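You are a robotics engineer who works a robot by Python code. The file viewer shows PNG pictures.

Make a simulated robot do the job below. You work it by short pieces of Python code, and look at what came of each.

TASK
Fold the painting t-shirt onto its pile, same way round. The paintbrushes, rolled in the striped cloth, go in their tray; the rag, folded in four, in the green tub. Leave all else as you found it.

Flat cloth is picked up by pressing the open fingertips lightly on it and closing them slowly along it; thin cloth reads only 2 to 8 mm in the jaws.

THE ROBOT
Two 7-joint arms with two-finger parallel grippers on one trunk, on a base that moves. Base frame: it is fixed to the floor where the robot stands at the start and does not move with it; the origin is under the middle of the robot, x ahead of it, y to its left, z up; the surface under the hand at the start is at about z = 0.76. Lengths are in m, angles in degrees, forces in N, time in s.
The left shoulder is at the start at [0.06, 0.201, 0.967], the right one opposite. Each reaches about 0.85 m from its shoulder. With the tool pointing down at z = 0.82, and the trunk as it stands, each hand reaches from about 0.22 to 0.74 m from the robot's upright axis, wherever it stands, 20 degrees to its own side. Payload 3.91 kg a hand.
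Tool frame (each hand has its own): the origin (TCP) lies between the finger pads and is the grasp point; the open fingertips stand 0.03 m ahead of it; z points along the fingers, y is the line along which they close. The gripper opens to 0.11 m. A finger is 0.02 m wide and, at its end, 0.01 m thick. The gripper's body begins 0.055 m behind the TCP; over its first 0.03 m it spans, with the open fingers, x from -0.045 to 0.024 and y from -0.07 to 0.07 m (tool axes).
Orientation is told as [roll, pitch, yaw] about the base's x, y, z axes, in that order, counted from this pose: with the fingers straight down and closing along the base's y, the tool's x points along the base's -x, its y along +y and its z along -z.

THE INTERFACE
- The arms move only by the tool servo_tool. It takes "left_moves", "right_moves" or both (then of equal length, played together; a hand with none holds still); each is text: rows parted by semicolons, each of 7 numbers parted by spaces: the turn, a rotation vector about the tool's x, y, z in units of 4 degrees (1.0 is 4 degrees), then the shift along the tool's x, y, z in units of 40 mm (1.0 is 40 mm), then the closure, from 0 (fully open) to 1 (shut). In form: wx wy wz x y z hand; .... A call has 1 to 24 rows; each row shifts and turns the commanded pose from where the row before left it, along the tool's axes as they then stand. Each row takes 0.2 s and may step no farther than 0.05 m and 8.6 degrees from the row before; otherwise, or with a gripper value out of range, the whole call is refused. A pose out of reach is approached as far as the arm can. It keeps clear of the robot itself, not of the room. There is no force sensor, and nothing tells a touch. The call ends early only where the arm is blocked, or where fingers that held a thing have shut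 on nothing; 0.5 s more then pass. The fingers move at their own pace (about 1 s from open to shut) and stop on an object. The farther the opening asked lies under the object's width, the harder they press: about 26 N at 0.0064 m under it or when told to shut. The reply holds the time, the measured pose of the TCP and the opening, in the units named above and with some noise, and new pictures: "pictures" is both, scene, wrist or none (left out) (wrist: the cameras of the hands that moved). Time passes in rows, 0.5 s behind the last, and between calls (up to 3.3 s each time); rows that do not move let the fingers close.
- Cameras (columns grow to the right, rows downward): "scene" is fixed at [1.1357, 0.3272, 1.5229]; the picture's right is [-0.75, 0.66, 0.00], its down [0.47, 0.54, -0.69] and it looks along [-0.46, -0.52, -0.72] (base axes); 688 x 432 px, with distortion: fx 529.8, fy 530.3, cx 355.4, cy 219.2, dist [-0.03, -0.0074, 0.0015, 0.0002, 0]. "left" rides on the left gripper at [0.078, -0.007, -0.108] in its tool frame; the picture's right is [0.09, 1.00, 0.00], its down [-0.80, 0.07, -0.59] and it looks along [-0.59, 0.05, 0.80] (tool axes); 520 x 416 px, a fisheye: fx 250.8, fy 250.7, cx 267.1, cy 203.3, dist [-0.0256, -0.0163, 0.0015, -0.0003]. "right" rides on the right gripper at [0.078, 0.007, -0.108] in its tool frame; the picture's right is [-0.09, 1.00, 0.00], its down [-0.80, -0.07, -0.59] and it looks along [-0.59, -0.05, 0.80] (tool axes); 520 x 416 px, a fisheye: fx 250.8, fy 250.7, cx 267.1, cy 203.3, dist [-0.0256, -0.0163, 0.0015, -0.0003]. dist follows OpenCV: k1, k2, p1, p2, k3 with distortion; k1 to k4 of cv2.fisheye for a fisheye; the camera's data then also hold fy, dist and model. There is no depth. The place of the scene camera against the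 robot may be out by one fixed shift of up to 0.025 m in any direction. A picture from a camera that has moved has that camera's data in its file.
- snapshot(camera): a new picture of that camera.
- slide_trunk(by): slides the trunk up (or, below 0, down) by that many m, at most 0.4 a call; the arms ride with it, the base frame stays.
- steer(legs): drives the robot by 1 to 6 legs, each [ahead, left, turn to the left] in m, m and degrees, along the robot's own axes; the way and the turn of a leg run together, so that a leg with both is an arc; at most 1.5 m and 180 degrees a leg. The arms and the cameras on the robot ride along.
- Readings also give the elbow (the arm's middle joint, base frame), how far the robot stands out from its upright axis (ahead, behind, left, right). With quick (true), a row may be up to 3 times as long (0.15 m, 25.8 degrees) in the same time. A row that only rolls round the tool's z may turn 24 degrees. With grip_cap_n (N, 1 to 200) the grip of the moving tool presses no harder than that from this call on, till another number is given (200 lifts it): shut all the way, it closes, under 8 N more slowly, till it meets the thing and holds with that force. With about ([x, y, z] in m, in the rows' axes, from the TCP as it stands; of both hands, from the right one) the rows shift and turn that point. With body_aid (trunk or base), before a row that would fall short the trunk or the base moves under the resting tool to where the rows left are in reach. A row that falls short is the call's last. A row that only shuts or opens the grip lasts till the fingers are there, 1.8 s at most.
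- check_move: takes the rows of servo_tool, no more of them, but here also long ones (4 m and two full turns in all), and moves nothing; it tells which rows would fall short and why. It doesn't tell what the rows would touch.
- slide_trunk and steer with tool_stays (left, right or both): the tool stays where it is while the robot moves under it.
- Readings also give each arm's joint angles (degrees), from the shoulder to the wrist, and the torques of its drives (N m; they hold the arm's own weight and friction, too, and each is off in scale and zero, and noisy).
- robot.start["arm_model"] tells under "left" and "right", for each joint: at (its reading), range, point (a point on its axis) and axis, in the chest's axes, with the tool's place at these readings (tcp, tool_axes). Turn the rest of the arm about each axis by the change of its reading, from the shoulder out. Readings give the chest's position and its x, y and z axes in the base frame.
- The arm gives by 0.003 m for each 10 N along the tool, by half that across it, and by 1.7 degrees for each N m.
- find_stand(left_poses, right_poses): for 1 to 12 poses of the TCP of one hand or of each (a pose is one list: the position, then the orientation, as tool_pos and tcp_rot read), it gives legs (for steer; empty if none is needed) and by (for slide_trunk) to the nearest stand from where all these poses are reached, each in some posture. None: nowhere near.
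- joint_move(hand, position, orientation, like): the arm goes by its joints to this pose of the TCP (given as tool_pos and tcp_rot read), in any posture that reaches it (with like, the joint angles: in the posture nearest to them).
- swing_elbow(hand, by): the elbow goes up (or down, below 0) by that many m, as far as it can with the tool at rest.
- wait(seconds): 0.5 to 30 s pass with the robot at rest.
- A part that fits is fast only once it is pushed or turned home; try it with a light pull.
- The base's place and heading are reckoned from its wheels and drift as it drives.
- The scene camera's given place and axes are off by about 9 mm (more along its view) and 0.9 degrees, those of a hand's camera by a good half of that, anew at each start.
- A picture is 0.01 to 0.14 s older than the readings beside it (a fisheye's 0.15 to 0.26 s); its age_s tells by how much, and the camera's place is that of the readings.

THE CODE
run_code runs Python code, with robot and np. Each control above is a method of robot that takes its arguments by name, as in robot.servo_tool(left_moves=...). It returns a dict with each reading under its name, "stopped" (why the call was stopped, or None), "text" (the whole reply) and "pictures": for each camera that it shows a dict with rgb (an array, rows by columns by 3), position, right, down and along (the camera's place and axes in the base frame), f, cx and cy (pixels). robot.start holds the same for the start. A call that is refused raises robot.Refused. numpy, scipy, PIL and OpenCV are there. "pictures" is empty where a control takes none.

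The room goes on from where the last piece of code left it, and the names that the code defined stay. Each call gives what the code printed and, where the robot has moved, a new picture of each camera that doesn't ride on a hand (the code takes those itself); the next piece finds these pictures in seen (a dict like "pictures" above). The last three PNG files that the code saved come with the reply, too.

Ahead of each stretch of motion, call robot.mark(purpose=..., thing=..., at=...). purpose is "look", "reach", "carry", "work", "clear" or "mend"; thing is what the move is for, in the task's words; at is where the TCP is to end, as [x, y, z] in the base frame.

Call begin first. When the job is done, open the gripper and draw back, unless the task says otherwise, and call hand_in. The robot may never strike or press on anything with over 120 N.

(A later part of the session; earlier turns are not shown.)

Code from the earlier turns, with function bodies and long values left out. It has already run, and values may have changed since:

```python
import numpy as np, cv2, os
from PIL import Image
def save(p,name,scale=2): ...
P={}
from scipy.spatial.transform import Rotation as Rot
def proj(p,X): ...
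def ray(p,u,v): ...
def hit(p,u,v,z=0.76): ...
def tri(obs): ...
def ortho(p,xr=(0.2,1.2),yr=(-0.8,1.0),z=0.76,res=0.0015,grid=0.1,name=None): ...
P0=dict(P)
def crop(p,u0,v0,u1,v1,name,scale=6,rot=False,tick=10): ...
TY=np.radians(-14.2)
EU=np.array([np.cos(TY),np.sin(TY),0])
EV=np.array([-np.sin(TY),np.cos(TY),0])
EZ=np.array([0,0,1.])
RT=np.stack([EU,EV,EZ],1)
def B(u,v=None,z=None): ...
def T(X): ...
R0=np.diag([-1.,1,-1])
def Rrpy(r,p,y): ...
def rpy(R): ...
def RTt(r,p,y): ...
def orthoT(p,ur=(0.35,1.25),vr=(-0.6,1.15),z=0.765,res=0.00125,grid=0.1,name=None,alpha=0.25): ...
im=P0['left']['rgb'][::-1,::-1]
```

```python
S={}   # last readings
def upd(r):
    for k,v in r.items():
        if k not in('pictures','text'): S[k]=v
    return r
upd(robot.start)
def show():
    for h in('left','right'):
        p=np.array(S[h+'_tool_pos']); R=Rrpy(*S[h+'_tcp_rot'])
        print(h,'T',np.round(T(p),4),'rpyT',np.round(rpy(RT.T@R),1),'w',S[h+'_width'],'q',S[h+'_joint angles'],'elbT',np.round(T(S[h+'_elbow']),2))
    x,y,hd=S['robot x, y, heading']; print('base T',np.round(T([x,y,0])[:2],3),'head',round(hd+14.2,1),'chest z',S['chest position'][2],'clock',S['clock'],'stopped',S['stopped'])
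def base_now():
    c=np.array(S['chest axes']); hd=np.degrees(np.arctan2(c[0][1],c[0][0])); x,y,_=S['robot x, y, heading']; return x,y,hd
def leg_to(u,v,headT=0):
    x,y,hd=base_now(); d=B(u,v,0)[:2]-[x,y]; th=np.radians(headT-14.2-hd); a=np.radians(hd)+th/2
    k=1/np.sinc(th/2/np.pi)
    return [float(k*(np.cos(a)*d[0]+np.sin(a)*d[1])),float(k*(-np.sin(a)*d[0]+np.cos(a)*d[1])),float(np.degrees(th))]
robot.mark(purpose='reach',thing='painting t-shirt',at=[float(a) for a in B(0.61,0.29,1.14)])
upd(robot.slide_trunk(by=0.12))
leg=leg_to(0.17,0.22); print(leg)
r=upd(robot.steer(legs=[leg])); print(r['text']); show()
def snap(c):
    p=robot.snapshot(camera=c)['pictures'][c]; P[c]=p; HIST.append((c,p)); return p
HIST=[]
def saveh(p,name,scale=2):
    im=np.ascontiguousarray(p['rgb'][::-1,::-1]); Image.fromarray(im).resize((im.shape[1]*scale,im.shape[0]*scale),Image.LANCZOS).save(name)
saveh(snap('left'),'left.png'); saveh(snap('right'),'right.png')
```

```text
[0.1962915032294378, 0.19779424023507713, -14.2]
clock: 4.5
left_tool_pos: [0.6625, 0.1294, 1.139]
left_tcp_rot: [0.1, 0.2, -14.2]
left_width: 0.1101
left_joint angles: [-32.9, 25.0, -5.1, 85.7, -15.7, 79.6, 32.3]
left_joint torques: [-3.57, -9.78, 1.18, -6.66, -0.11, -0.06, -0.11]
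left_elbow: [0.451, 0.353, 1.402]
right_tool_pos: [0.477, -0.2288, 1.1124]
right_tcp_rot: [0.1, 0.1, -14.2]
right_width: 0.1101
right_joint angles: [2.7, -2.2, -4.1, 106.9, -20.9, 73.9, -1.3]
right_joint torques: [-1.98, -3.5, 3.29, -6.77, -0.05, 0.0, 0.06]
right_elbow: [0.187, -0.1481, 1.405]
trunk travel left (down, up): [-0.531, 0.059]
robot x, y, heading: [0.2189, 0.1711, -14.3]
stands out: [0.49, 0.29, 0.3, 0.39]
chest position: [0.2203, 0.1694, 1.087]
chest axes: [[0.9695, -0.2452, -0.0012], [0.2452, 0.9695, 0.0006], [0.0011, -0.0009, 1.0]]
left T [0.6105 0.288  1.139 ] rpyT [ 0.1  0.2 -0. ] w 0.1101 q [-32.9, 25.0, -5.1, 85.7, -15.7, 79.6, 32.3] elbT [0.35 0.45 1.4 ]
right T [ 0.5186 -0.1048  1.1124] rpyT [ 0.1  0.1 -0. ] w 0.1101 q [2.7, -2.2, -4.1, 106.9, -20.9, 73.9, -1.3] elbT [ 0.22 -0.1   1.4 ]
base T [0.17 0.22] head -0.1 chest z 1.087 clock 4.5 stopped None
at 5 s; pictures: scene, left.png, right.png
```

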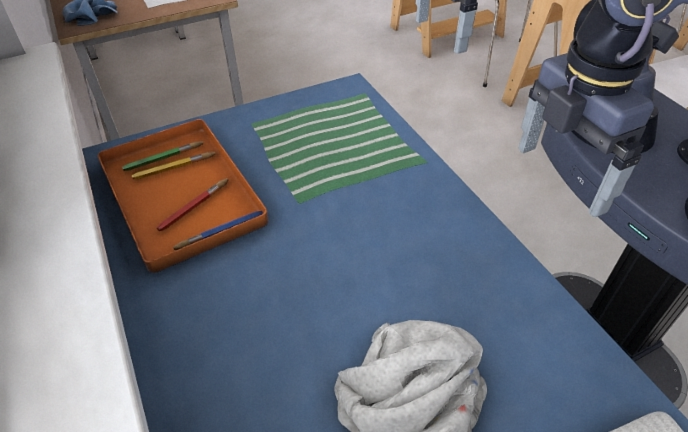

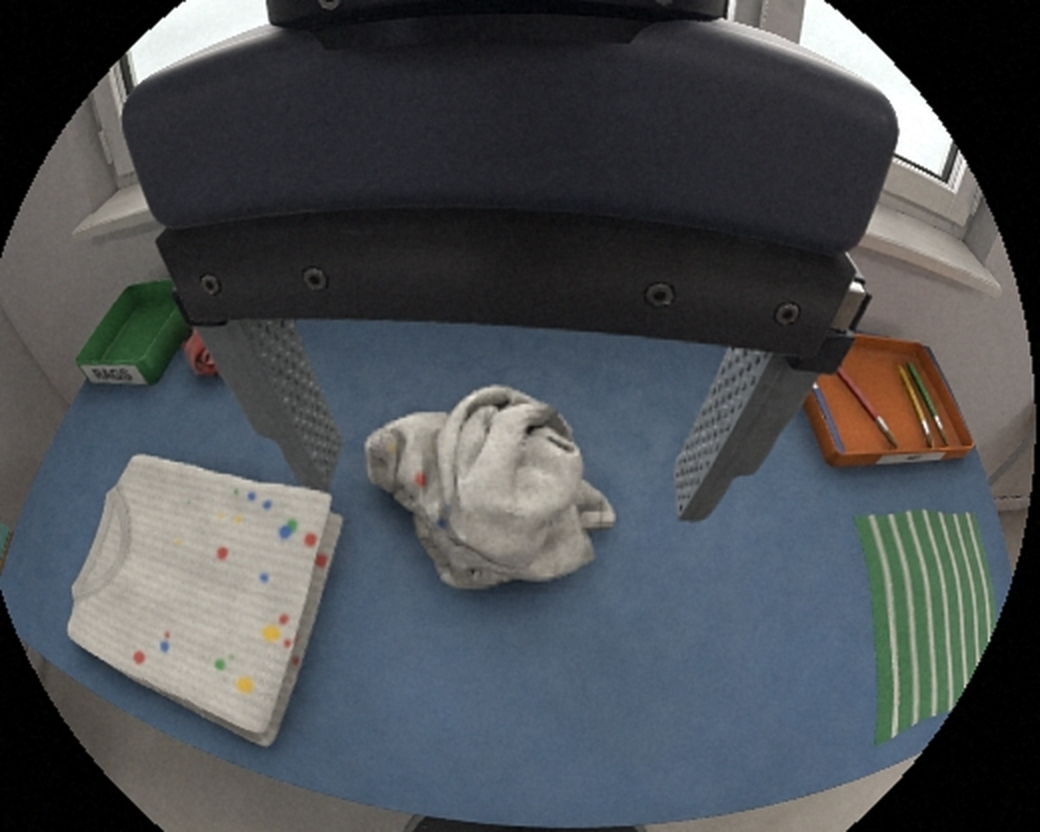

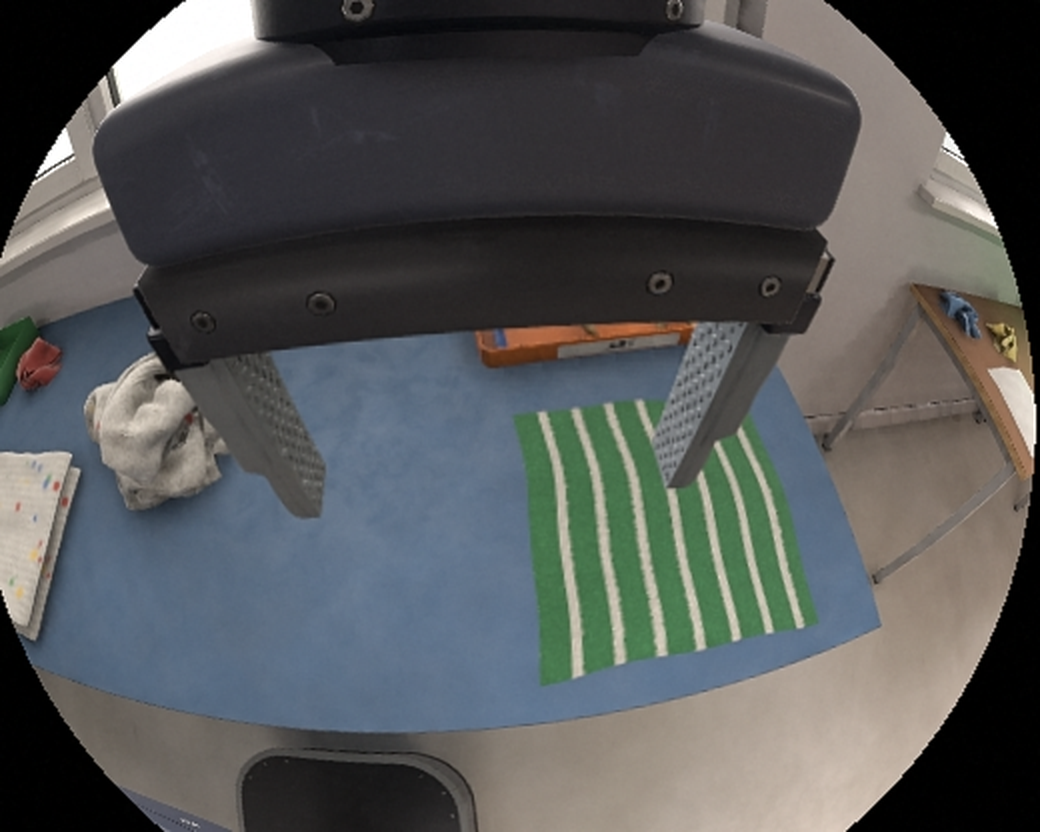

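```python
def snapn(c,n=4):
    ps=[robot.snapshot(camera=c)['pictures'][c] for i in range(n)]
    p=dict(ps[-1]); p['rgb']=np.clip(np.mean([q['rgb'].astype(float) for q in ps],0)+0.5,0,255).astype(np.uint8)
    p['position']=np.mean([q['position'] for q in ps],0)
    P[c]=p; HIST.append((c,p)); return p
def view(p,target,size=0.4,name=None,n=900,up=None,gain=1.0,marks=()):
    """virtual pinhole view from camera p towards target (table frame); returns a camera dict"""
    X=B(target); d=X-p['position']; L=np.linalg.norm(d); d/=L
    upv=(EU*1.0+EZ*1.0) if up is None else B(up)
    r=np.cross(d,upv); r/=np.linalg.norm(r); dn=np.cross(d,r); f=n*L/size
    a,b=np.meshgrid((np.arange(n)-n/2)/f,(np.arange(n)-n/2)/f)
    W=p['position']+d+a[...,None]*r+b[...,None]*dn
    uv=proj(p,W).astype(np.float32); im=cv2.remap(p['rgb'],uv[...,0],uv[...,1],cv2.INTER_LANCZOS4)
    if gain!=1: im=np.clip((im.astype(float)-110)*gain+110,0,255).astype(np.uint8)
    q=dict(position=p['position'],right=r,down=dn,along=d,f=f,fy=f,cx=n/2,cy=n/2,dist=np.zeros(5),model='radial',rgb=im.copy())
    for k in range(100,n,100):
        cv2.line(im,(k,0),(k,8),(255,255,0),1); cv2.putText(im,str(k),(k-12,20),0,0.4,(255,255,0),1)
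        cv2.line(im,(0,k),(8,k),(255,255,0),1); cv2.putText(im,str(k),(10,k+4),0,0.4,(255,255,0),1)
    for i,m in enumerate(marks):
        c=proj(q,B(m)); c=(int(c[0]),int(c[1])); cv2.drawMarker(im,c,(255,0,255),cv2.MARKER_CROSS,12,1); cv2.putText(im,str(i),(c[0]+6,c[1]-6),0,0.5,(255,0,255),1)
    if name: Image.fromarray(im).save(name)
    return q
for c in ['left','right','scene']: snapn(c)
VL=view(P['left'],(0.77,0.3,0.8),0.38,'a.png',gain=1.3); VR=view(P['right'],(0.77,0.3,0.8),0.38,'b.png',gain=1.3); VS=view(P['scene'],(0.77,0.3,0.8),0.38,'c.png',up=(1,0,0))
P1=dict(P)
```

```text
at 5 s; pictures: a.png, b.png, c.png
```

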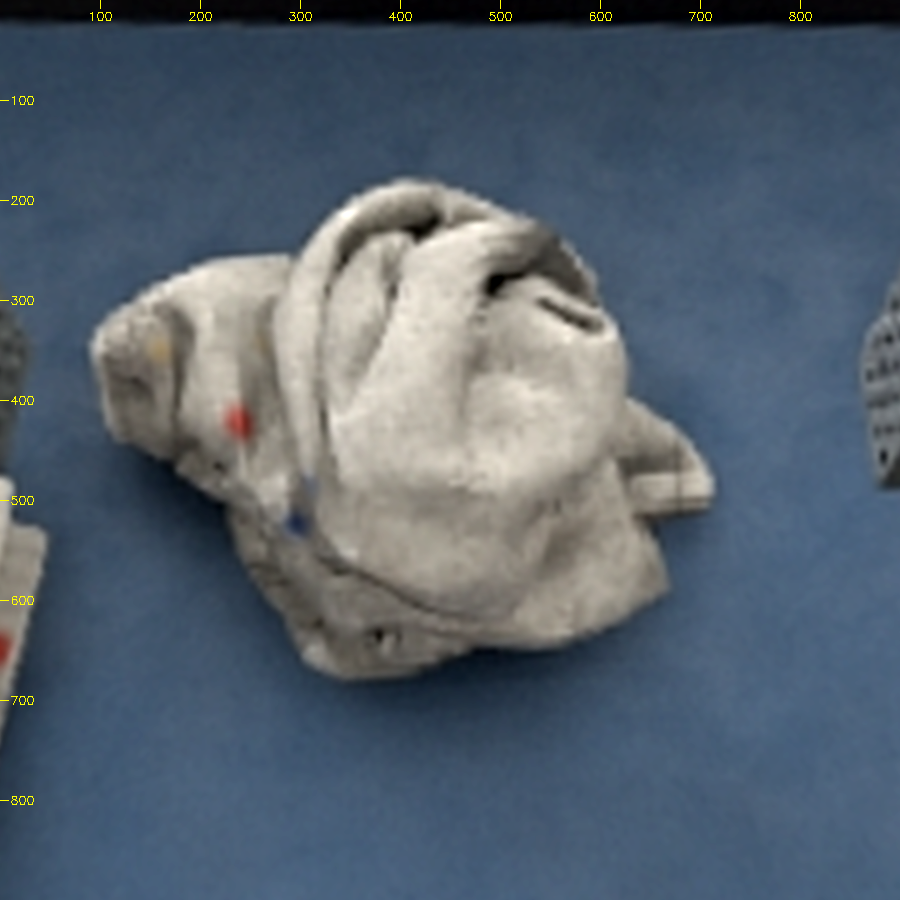

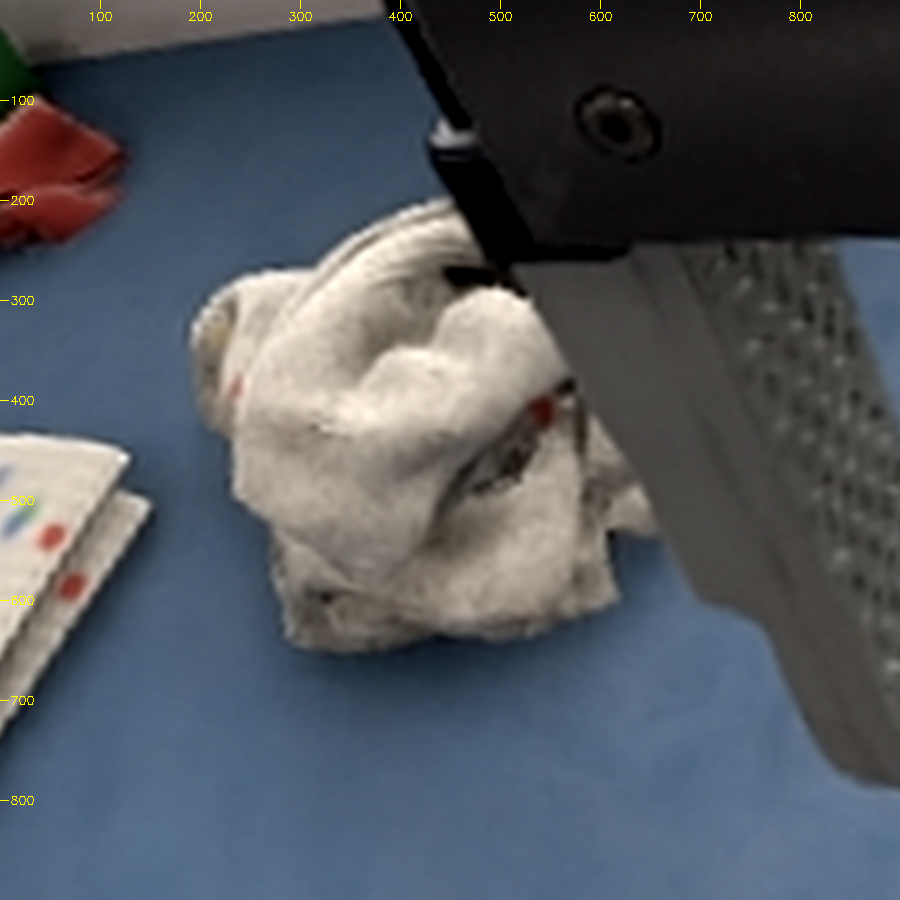

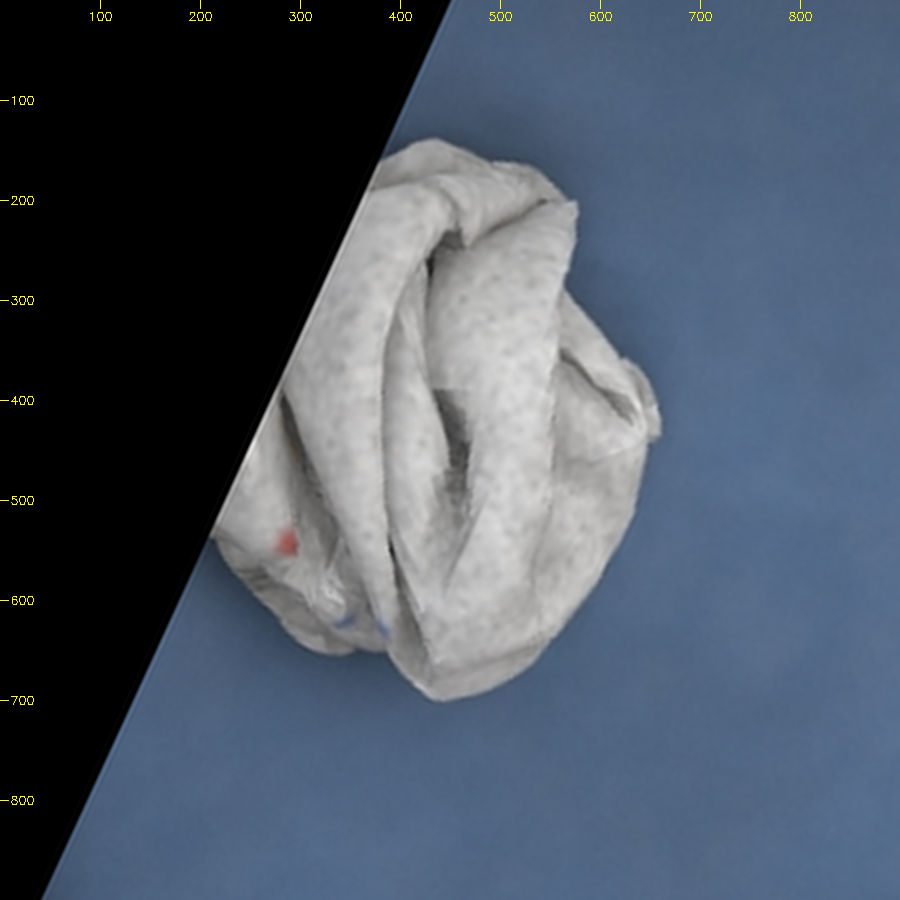

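```python
def triT(obs):
    X,res=tri(obs); return np.round(T(X),4),res
print('red',triT([(VL,238,422),(VR,234,388)]),triT([(VL,238,422),(VS,287,545)]))
print('blue',triT([(VL,297,523),(VS,343,624)]),triT([(VL,310,487),(VS,383,630)]))
print('corner',triT([(VL,712,497),(VS,657,425)]),triT([(VL,712,497),(VR,662,533)]))
print('corner2',triT([(VL,667,590),(VR,618,603)]))
print('top',triT([(VL,490,287),(VR,455,275)]))
print('flat',[np.round(T(hit(VL,u,v,0.77)),3) for u,v in [(712,497),(640,400),(640,515),(667,590)]])
# pile corners
for a,b in [((519-165.3,415-246),(519-35.5,415-226.5))]:
    print('pile far right top',triT([(P1['left'],*a),(P1['right'],*b)]))
orthoT(P1['left'],name='a.png',z=0.765)
orthoT(P1['left'],ur=(0.4,0.85),vr=(0.4,0.95),res=0.0006,grid=0.05,name='b.png',z=0.81)
orthoT(P1['right'],name='c.png',z=0.765)
```

```text
red (array([0.7535, 0.3785, 0.8525]), array([0.0003, 0.0003])) (array([0.7563, 0.3835, 0.8438]), array([0.0033, 0.0033]))
blue (array([0.7166, 0.3584, 0.8369]), array([0.0037, 0.0037])) (array([0.7211, 0.3502, 0.8596]), array([0.003, 0.003]))
corner (array([0.7612, 0.1874, 0.7753]), array([0.0006, 0.0006])) (array([0.7491, 0.1913, 0.7918]), array([0.0041, 0.0041]))
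corner2 (array([0.7203, 0.2079, 0.774 ]), array([0.0016, 0.0016]))
top (array([0.8082, 0.2836, 0.8647]), array([0.0004, 0.0004]))
flat [array([0.764, 0.186, 0.77 ]), array([0.813, 0.215, 0.77 ]), array([0.755, 0.218, 0.77 ]), array([0.72 , 0.208, 0.77 ])]
pile far right top (array([0.7529, 0.4837, 0.8028]), array([0.0015, 0.0015]))
at 5 s; pictures: a.png, b.png, c.png
```

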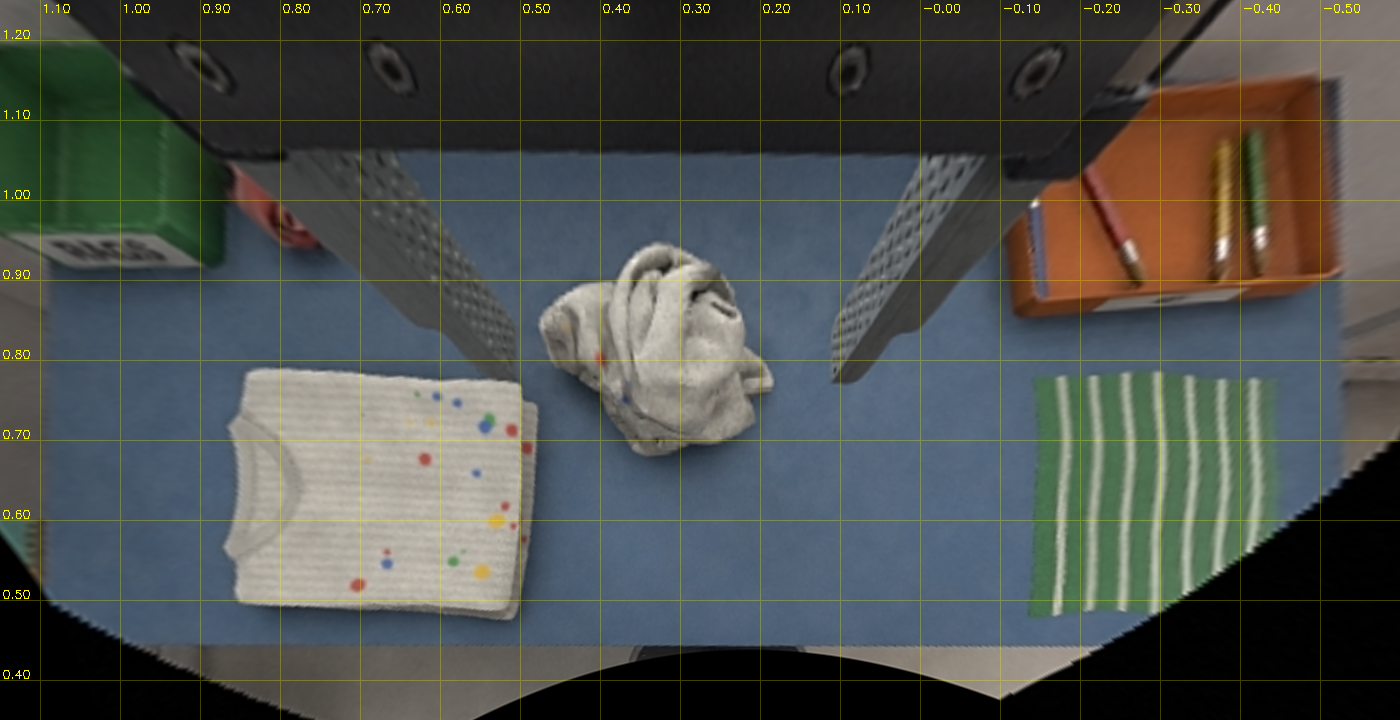

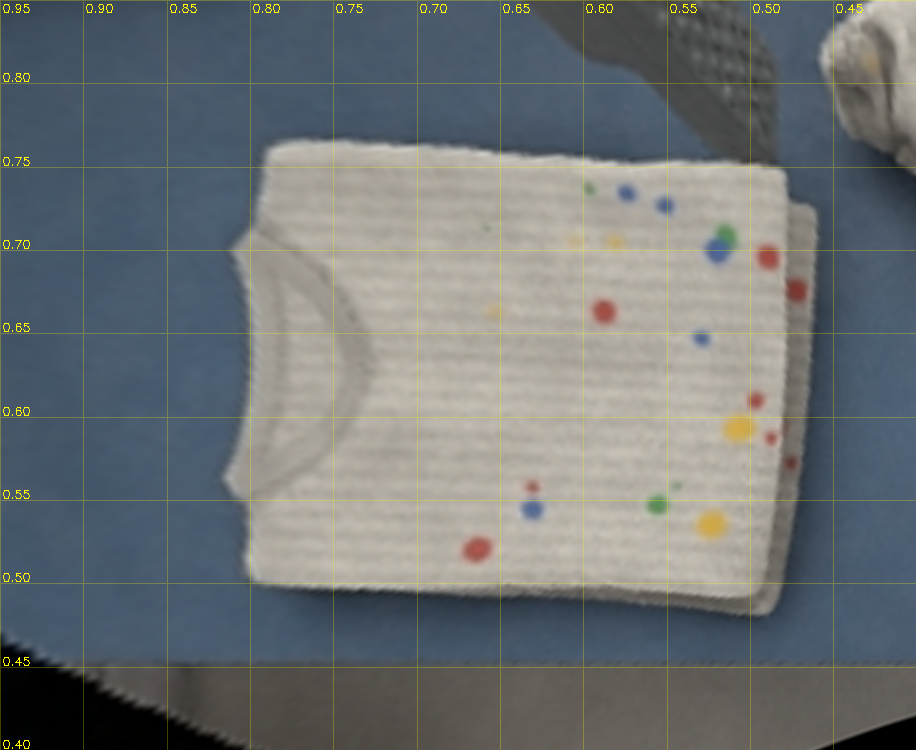

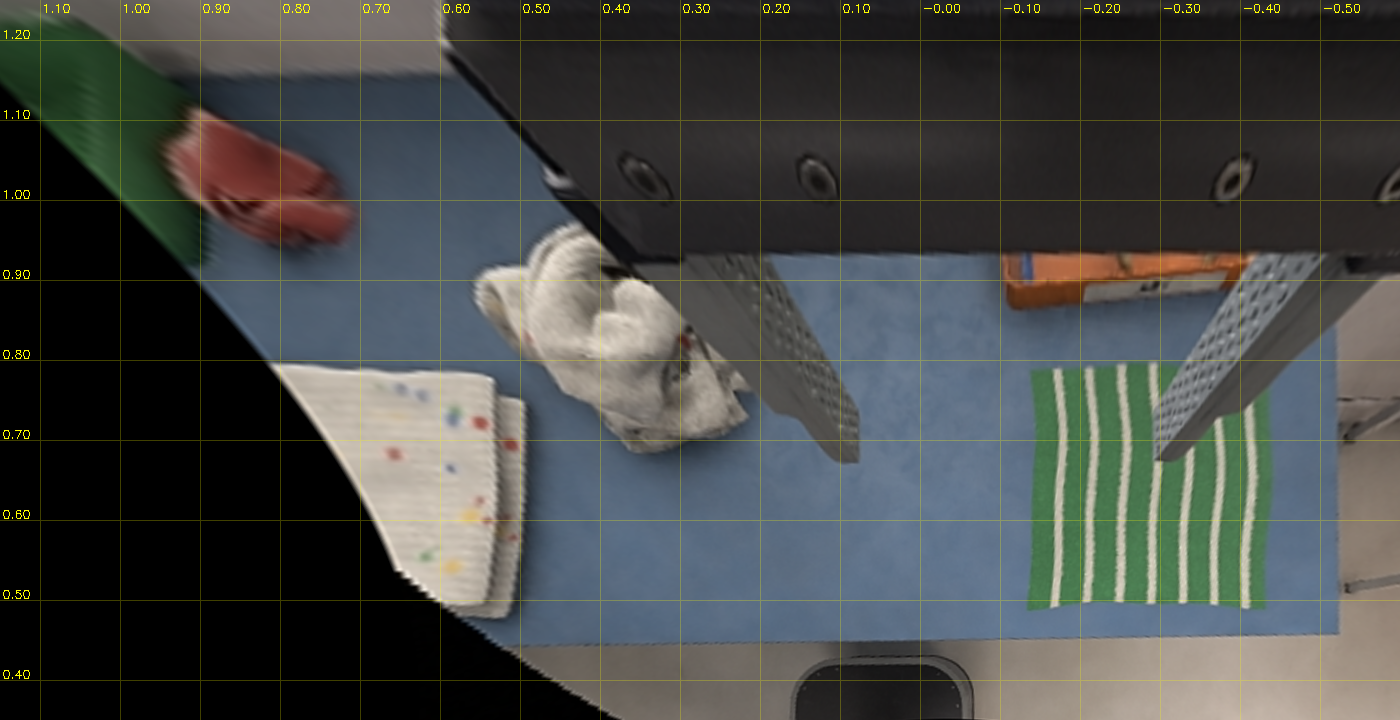

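```python
from scipy.interpolate import PchipInterpolator
from scipy.spatial.transform import Slerp
AM=robot.start['arm_model']
def fk(h,q):
    m=AM[h]; Rm=np.eye(3); t=np.zeros(3); pts=[];axs=[]
    for i in range(7):
        a=np.array(m['axis'][i]); a=a/np.linalg.norm(a); p=np.array(m['point'][i])
        pts.append(Rm@p+t); axs.append(Rm@a)
        Ri=Rot.from_rotvec(a*np.radians(q[i]-m['at'][i])).as_matrix()
        t=Rm@(p-Ri@p)+t; Rm=Rm@Ri
    return Rm@np.array(m['tcp'])+t, Rm@np.array(m['tool_axes']).T, np.array(pts), np.array(axs)
def chest(): return np.array(S['chest position']), np.array(S['chest axes']).T
def jac(h,q):
    p,R,pts,axs=fk(h,q); return np.vstack([np.cross(axs,p-pts).T,axs.T])
def ik(h,pT,R,q0=None,ch=None,it=200):
    c,Rc=ch if ch else chest(); p=Rc.T@(B(pT)-c); Rt=Rc.T@R
    q=np.array(S[h+'_joint angles'] if q0 is None else q0,float); rg=np.array(AM[h]['range'])
    for i in range(it):
        pp,RR,_,_=fk(h,q); e=np.r_[p-pp,0.3*Rot.from_matrix(Rt@RR.T).as_rotvec()]
        if np.linalg.norm(e)<2e-4: break
        J=jac(h,q); J[3:]*=0.3; dq=J.T@np.linalg.solve(J@J.T+1e-3*np.eye(6),e)
        dq=np.degrees(dq); dq*=min(1,8/max(1e-9,abs(dq).max())); q=np.clip(q+dq,rg[:,0]+2,rg[:,1]-2)
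    return np.round(q,1),round(float(np.linalg.norm(e)),4)
def meas(h): return T(S[h+'_tool_pos']), Rrpy(*S[h+'_tcp_rot'])
CL={'left':0.0,'right':0.0}; CMD={}
def resync():
    for h in('left','right'): CMD[h]=meas(h)
resync()
def ang(Ra,Rb): return np.degrees(Rot.from_matrix(Ra.T@Rb).magnitude())
def sample(h,wps,ns,smooth=True):
    p0,Rr=CMD[h]; ps=[p0];Rs=[Rr];cs=[CL[h]]
    for w in wps:
        if w is None: w=(None,None,None)
        ps.append(ps[-1] if w[0] is None else np.array(w[0],float)); Rs.append(Rs[-1] if w[1] is None else w[1]); cs.append(cs[-1] if len(w)<3 or w[2] is None else w[2])
    tk=np.r_[0,np.cumsum(ns)]; ts=np.arange(1,tk[-1]+1)
    Pp=PchipInterpolator(tk,np.array(ps))(ts) if (smooth and len(tk)>2) else np.stack([np.interp(ts,tk,np.array(ps)[:,i]) for i in range(3)],1)
    RR=Slerp(tk,Rot.from_matrix(np.array(Rs)))(ts).as_matrix(); cc=np.interp(ts,tk,cs)
    return list(zip(Pp,RR,cc))
def torows(h,seq,start=None):
    p,R=CMD[h] if start is None else start; out=[]
    for p2,R2,c in seq:
        w=np.degrees(Rot.from_matrix(R.T@R2).as_rotvec())/4; t=R.T@B(p2-p)/0.04
        out.append(' '.join('%.4f'%a for a in list(w)+list(t)+[min(1,max(0,c))])); p,R=p2,R2
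    return '; '.join(out)
def nseg(hw,v,w):
    n=len(next(iter(hw.values()))); ns=[1]*n
    vs=v if isinstance(v,(list,tuple)) else [v]*n
    for h,wps in hw.items():
        p,R=CMD[h]
        for i,x in enumerate(wps):
            if x is None: continue
            p2=p if x[0] is None else np.array(x[0],float); R2=R if x[1] is None else x[1]
            ns[i]=max(ns[i],int(np.ceil(np.linalg.norm(p2-p)/vs[i]-1e-6)),int(np.ceil(ang(R,R2)/w-1e-6))); p,R=p2,R2
    return ns
def build(L=None,R=None,v=0.04,w=8.0,ns=None,smooth=True,lim=0.0495):
    hw={h:x for h,x in(('left',L),('right',R)) if x is not None}
    auto=nseg(hw,v,w)
    ns=auto if ns is None else [a if b is None else b for a,b in zip(auto,ns)]
    for k in range(30):
        seqs={h:sample(h,x,ns,smooth) for h,x in hw.items()}; bad=None
        for h,s in seqs.items():
            d=np.linalg.norm(np.diff(np.array([CMD[h][0]]+[a[0] for a in s]),axis=0),axis=1)
            if d.max()>lim: bad=int(np.searchsorted(np.cumsum(ns),np.argmax(d)+1))
        if bad is None: break
        ns=list(ns); ns[bad]+=1
    return seqs,ns
def check(L=None,R=None,**k):
    seqs,ns=build(L,R,**k); n=sum(ns); idx=list(range(n)) if n<=24 else sorted(set(np.round(np.linspace(0,n-1,24)).astype(int)))
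    r=robot.check_move(**{h+'_moves':torows(h,[s[i] for i in idx]) for h,s in seqs.items()})
    print('rows',ns,'|',r['text'][:900]); return r
def play(seqs,quiet=False,**kw):
    n=len(next(iter(seqs.values()))); parts=int(np.ceil(n/24)); cuts=np.round(np.linspace(0,n,parts+1)).astype(int)
    for a,b in zip(cuts[:-1],cuts[1:]):
        r=upd(robot.servo_tool(**{h+'_moves':torows(h,s[a:b]) for h,s in seqs.items()},**kw))
        for h,s in seqs.items(): CMD[h]=(s[b-1][0],s[b-1][1]); CL[h]=float(s[b-1][2])
        err={h:(np.round((meas(h)[0]-CMD[h][0])*1000,1),round(ang(meas(h)[1],CMD[h][1]),1)) for h in seqs}
        if r['stopped'] or any(np.linalg.norm(e[0])>15 for e in err.values()):
            print('!!! STOPPED/OFF',r['stopped'],err); print(r['text'][:700]); 
            for h in seqs: CMD[h]=meas(h)
            show(); raise RuntimeError('stopped')
    if not quiet: print('rows',n,'err mm/deg',err); show()
    return r
def go(L=None,R=None,v=0.04,w=8.0,ns=None,smooth=True,quiet=False,**kw):
    seqs,ns=build(L,R,v=v,w=w,ns=ns,smooth=smooth,lim=0.148 if kw.get('quick') else 0.0495); return play(seqs,quiet,**kw)
def mark(purpose,thing,at): robot.mark(purpose=purpose,thing=thing,at=[float(a) for a in B(at)])
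def ori(yaw=0,tilt=0,side=0):
    """yaw in table frame; tilt>0: fingers point towards the hand's own front (away from its camera); side: lean about the hand's front axis"""
    return RT@Rot.from_euler('z',yaw,degrees=True).as_matrix()@Rot.from_euler('y',-tilt,degrees=True).as_matrix()@Rot.from_euler('x',side,degrees=True).as_matrix()@R0
def tip(pT,R): return np.array(pT,float)-0.03*T(R[:,2])     # TCP for fingertips at pT
def cl(width): return 1-width/0.11
for h in('left','right'):
    c,Rc=chest(); p,R,_,_=fk(h,S[h+'_joint angles']); print(h,c+Rc@p,S[h+'_tool_pos'])
Rg=ori(80,20)
print(ik('right',tip((0.775,0.197,0.765),Rg),Rg))
r=check(R=[(tip((0.77,0.16,0.86),Rg),Rg,cl(0.07)),(tip((0.775,0.197,0.765),Rg),Rg)])
```

```text
left [0.66154758 0.13010203 1.1397373 ] [0.6625, 0.1294, 1.139]
right [ 0.47620468 -0.22766933  1.11312976] [0.477, -0.2288, 1.1124]
(array([  3.2,  74.2,  18.3,  64.8, -27.7,  41.7, -58.3]), 0.0002)
rows [12, 3] | every row is in reach
at 5 s; pictures: scene
```

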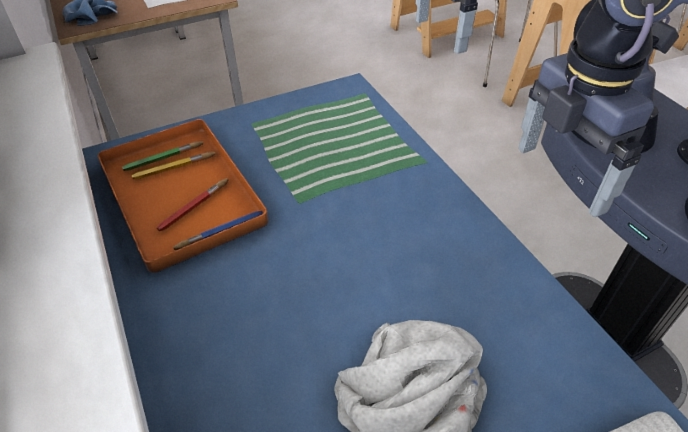

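```python
mark('reach','painting t-shirt',tip((0.775,0.197,0.765),Rg))
go(R=[(tip((0.77,0.165,0.85),Rg),Rg,cl(0.075))])
snapn('right',3); saveh(P['right'],'right.png')
VR2=view(P['right'],(0.775,0.2,0.775),0.2,'a.png',up=(0,1,0.3),gain=1.2)
```

```text
rows 11 err mm/deg {'right': (array([-0.3,  0.5, -0.2]), np.float64(0.1))}
left T [0.6107 0.2885 1.1389] rpyT [ 0.1  0.2 -0. ] w 0.1101 q [-33.0, 24.8, -5.1, 85.9, -15.8, 79.6, 32.4] elbT [0.35 0.45 1.4 ]
right T [0.7679 0.1554 0.878 ] rpyT [ -0.  -20.   80.1] w 0.075 q [3.1, 61.2, 17.2, 71.6, -21.7, 46.8, -61.1] elbT [ 0.53 -0.05  1.23]
base T [0.17  0.219] head -0.1 chest z 1.087 clock 7.7 stopped None
at 8 s; pictures: scene, right.png, a.png
```

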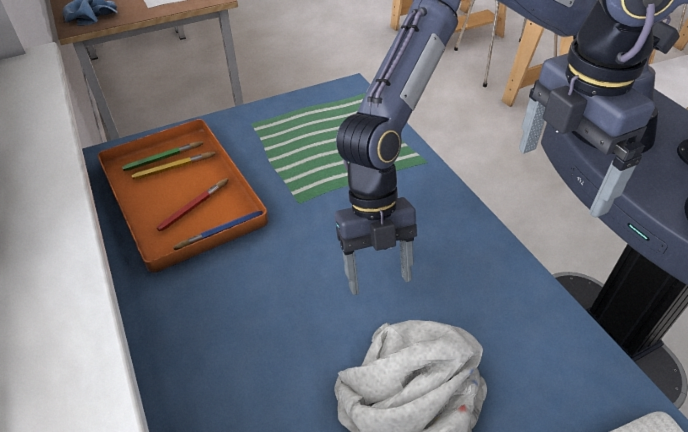

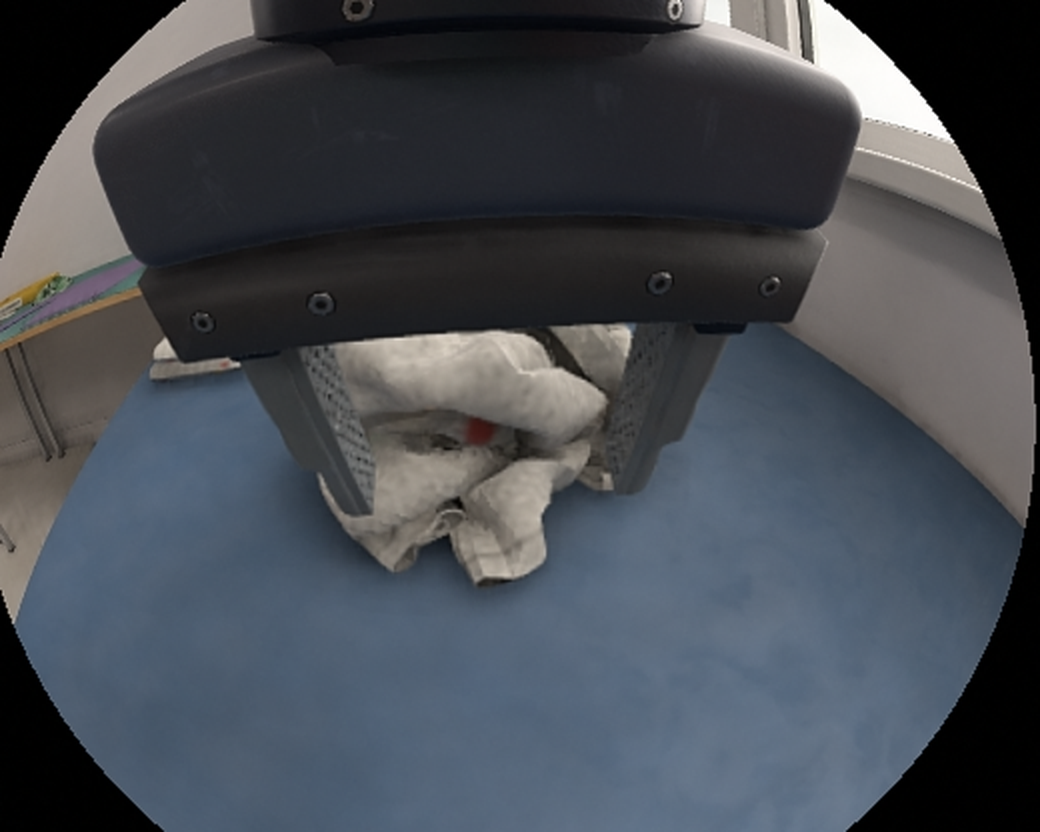

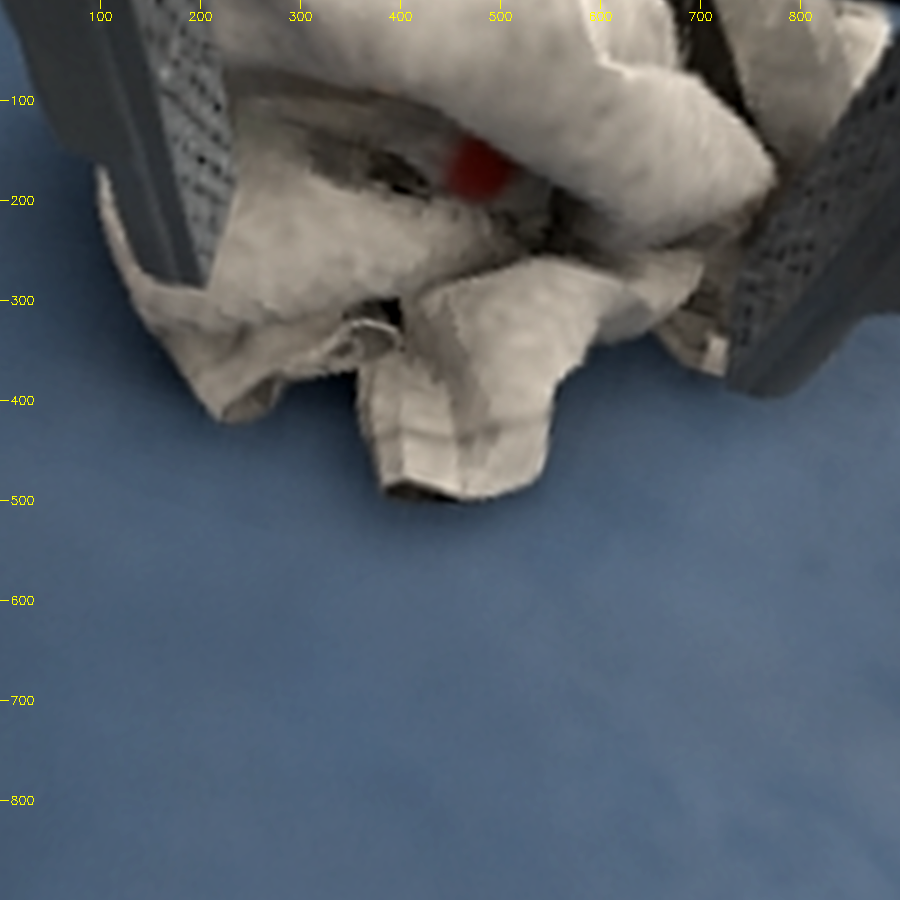

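```python
print(triT([(VL,712,500),(VR2,383,490)]),triT([(VL,681,487),(VR2,400,428)]), np.round(T(hit(VR2,460,420,0.778)),4))
def tq(h): return np.array(S[h+'_joint torques'])
g=(0.778,0.206,0.768)
go(R=[(tip((0.777,0.197,0.795),Rg),Rg,cl(0.064)),(tip(g,Rg),Rg)],v=[0.03,0.012])
print(tq('right'))
VR3=view(snap('right'),(0.775,0.2,0.775),0.16,'a.png',up=(0,1,0.3),gain=1.2)
```

```text
(array([0.7599, 0.187 , 0.7758]), array([0.0001, 0.0001])) (array([0.7634, 0.2007, 0.7806]), array([0.0002, 0.0002])) [0.7771 0.2064 0.778 ]
rows 6 err mm/deg {'right': (array([-0.3,  0.4,  0.4]), np.float64(0.3))}
left T [0.6106 0.2887 1.1389] rpyT [ 0.1  0.2 -0. ] w 0.1101 q [-33.0, 24.8, -5.1, 86.0, -15.8, 79.6, 32.4] elbT [0.35 0.45 1.4 ]
right T [0.7759 0.1963 0.7966] rpyT [  0.2 -20.   80.1] w 0.064 q [0.4, 73.9, 15.2, 64.1, -23.1, 41.6, -60.0] elbT [ 0.55 -0.02  1.18]
base T [0.17  0.219] head -0.1 chest z 1.087 clock 9.3 stopped None
[ -5.98 -12.8    5.4   -4.28   0.28  -0.17   0.07]
at 9 s; pictures: scene, a.png
```

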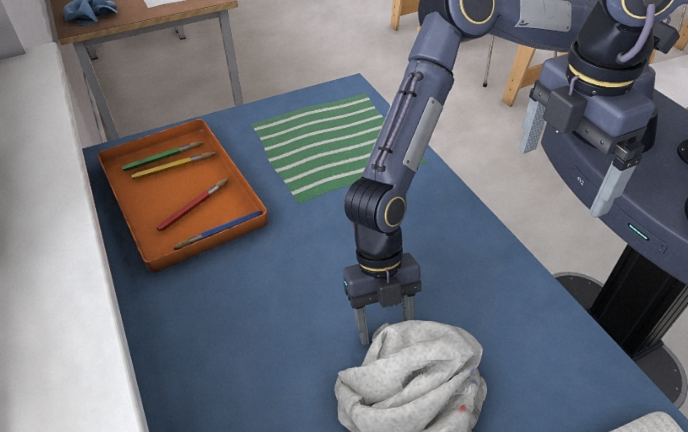

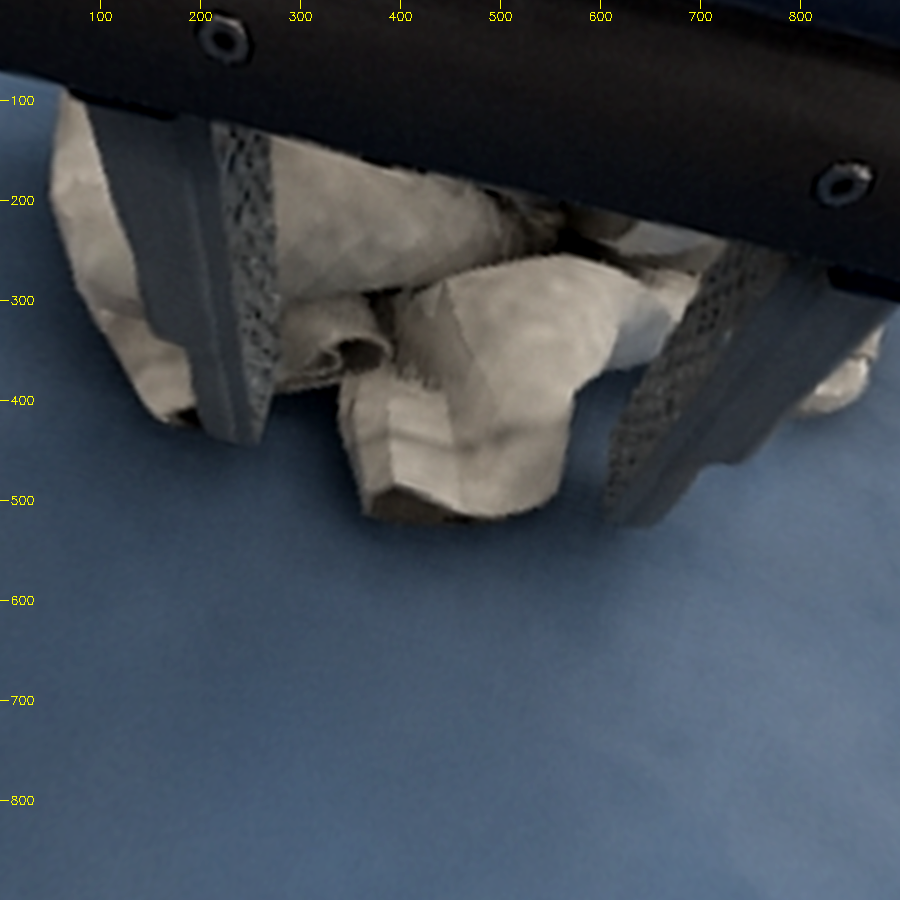

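```python
go(R=[(None,None,1.0)],ns=[4])
Rh=ori(80,75); Ll=ori(-70,50)
Lw=[((0.58,0.42,1.14),ori(-30,20)),((0.56,0.52,1.08),ori(-55,40)),((0.56,0.55,1.05),Ll)]
Rw=[((0.76,0.19,0.95),ori(80,30)),((0.70,0.17,1.2),ori(80,55)),((0.64,0.15,1.45),Rh)]
r=check(L=Lw,R=Rw)
print(ik('right',Rw[-1][0],Rh),ik('left',Lw[-1][0],Ll))
VR3=view(snap('right'),(0.775,0.2,0.775),0.16,'a.png',up=(0,1,0.3),gain=1.2)
```

```text
rows 4 err mm/deg {'right': (array([-0.8,  1. ,  1.3]), np.float64(0.3))}
left T [0.6106 0.2887 1.1389] rpyT [ 0.1  0.2 -0. ] w 0.1101 q [-33.0, 24.8, -5.1, 86.0, -15.8, 79.6, 32.4] elbT [0.35 0.45 1.4 ]
right T [0.7754 0.1969 0.7975] rpyT [ -0.  -19.7  80.1] w 0.0038 q [0.0, 73.6, 14.9, 64.3, -23.3, 41.4, -59.5] elbT [ 0.55 -0.02  1.18]
base T [0.17  0.219] head -0.1 chest z 1.087 clock 12.9 stopped None
rows [5, 7, 7] | every row is in reach
(array([ 25.1,  20.7,  59.6,  60.3,  23.9,  71.8, -55.7]), 0.0002) (array([  16.3,   15.1,  -27.8,  103.9,   39.2,   75.4, -131.4]), 0.0)
at 13 s; pictures: scene, a.png
```

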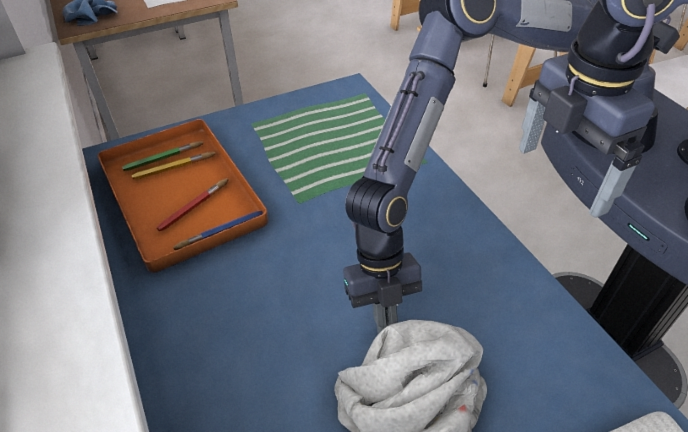

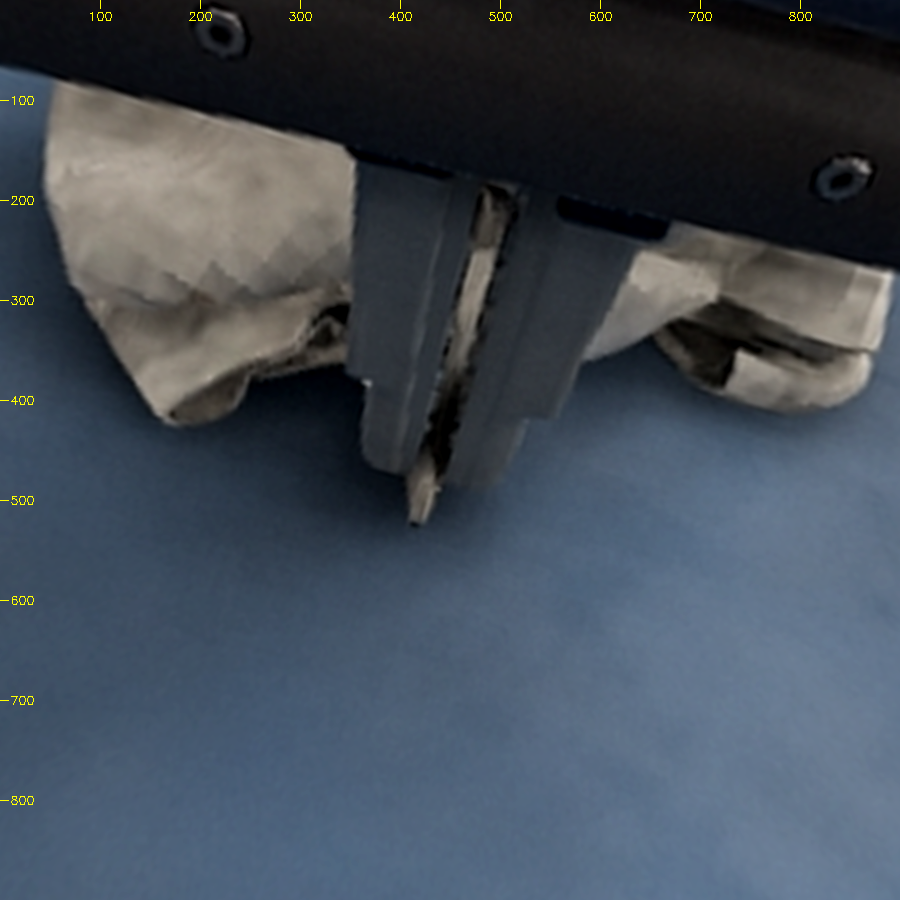

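```python
Ll=ori(-70,68)
Lw=[((0.58,0.42,1.14),ori(-30,20)),((0.55,0.50,1.12),ori(-55,48)),((0.53,0.50,1.10),Ll)]
Rw=[((0.76,0.16,0.95),ori(80,30)),((0.71,0.12,1.2),ori(80,55)),((0.66,0.10,1.47),Rh)]
r=check(L=Lw,R=Rw)
if 'every row' in r['text']:
    mark('work','painting t-shirt',Rw[-1][0])
    go(L=Lw,R=Rw,v=0.036)
    saveh(snapn('left',2),'left.png'); saveh(snap('right'),'right.png'); save(snap('scene'),'scene.png')
```

```text
rows [5, 7, 7] | every row is in reach
rows 21 err mm/deg {'left': (array([-0.4,  0.9,  0.1]), np.float64(0.3)), 'right': (array([-1.1,  1.1,  0.2]), np.float64(0.2))}
left T [0.5296 0.5009 1.1001] rpyT [ -0.6 -68.1 -69.5] w 0.1101 q [-0.6, 11.7, -48.5, 112.9, 52.3, 88.9, -139.0] elbT [0.3  0.53 1.4 ]
right T [0.6589 0.1011 1.4702] rpyT [  0.1 -74.8  79.8] w 0.0037 q [21.2, 24.3, 54.4, 46.5, 22.4, 82.5, -53.9] elbT [ 0.36 -0.14  1.36]
base T [0.17  0.219] head -0.1 chest z 1.0869 clock 18.4 stopped None
at 21 s; pictures: scene, left.png, right.png, scene.png
```

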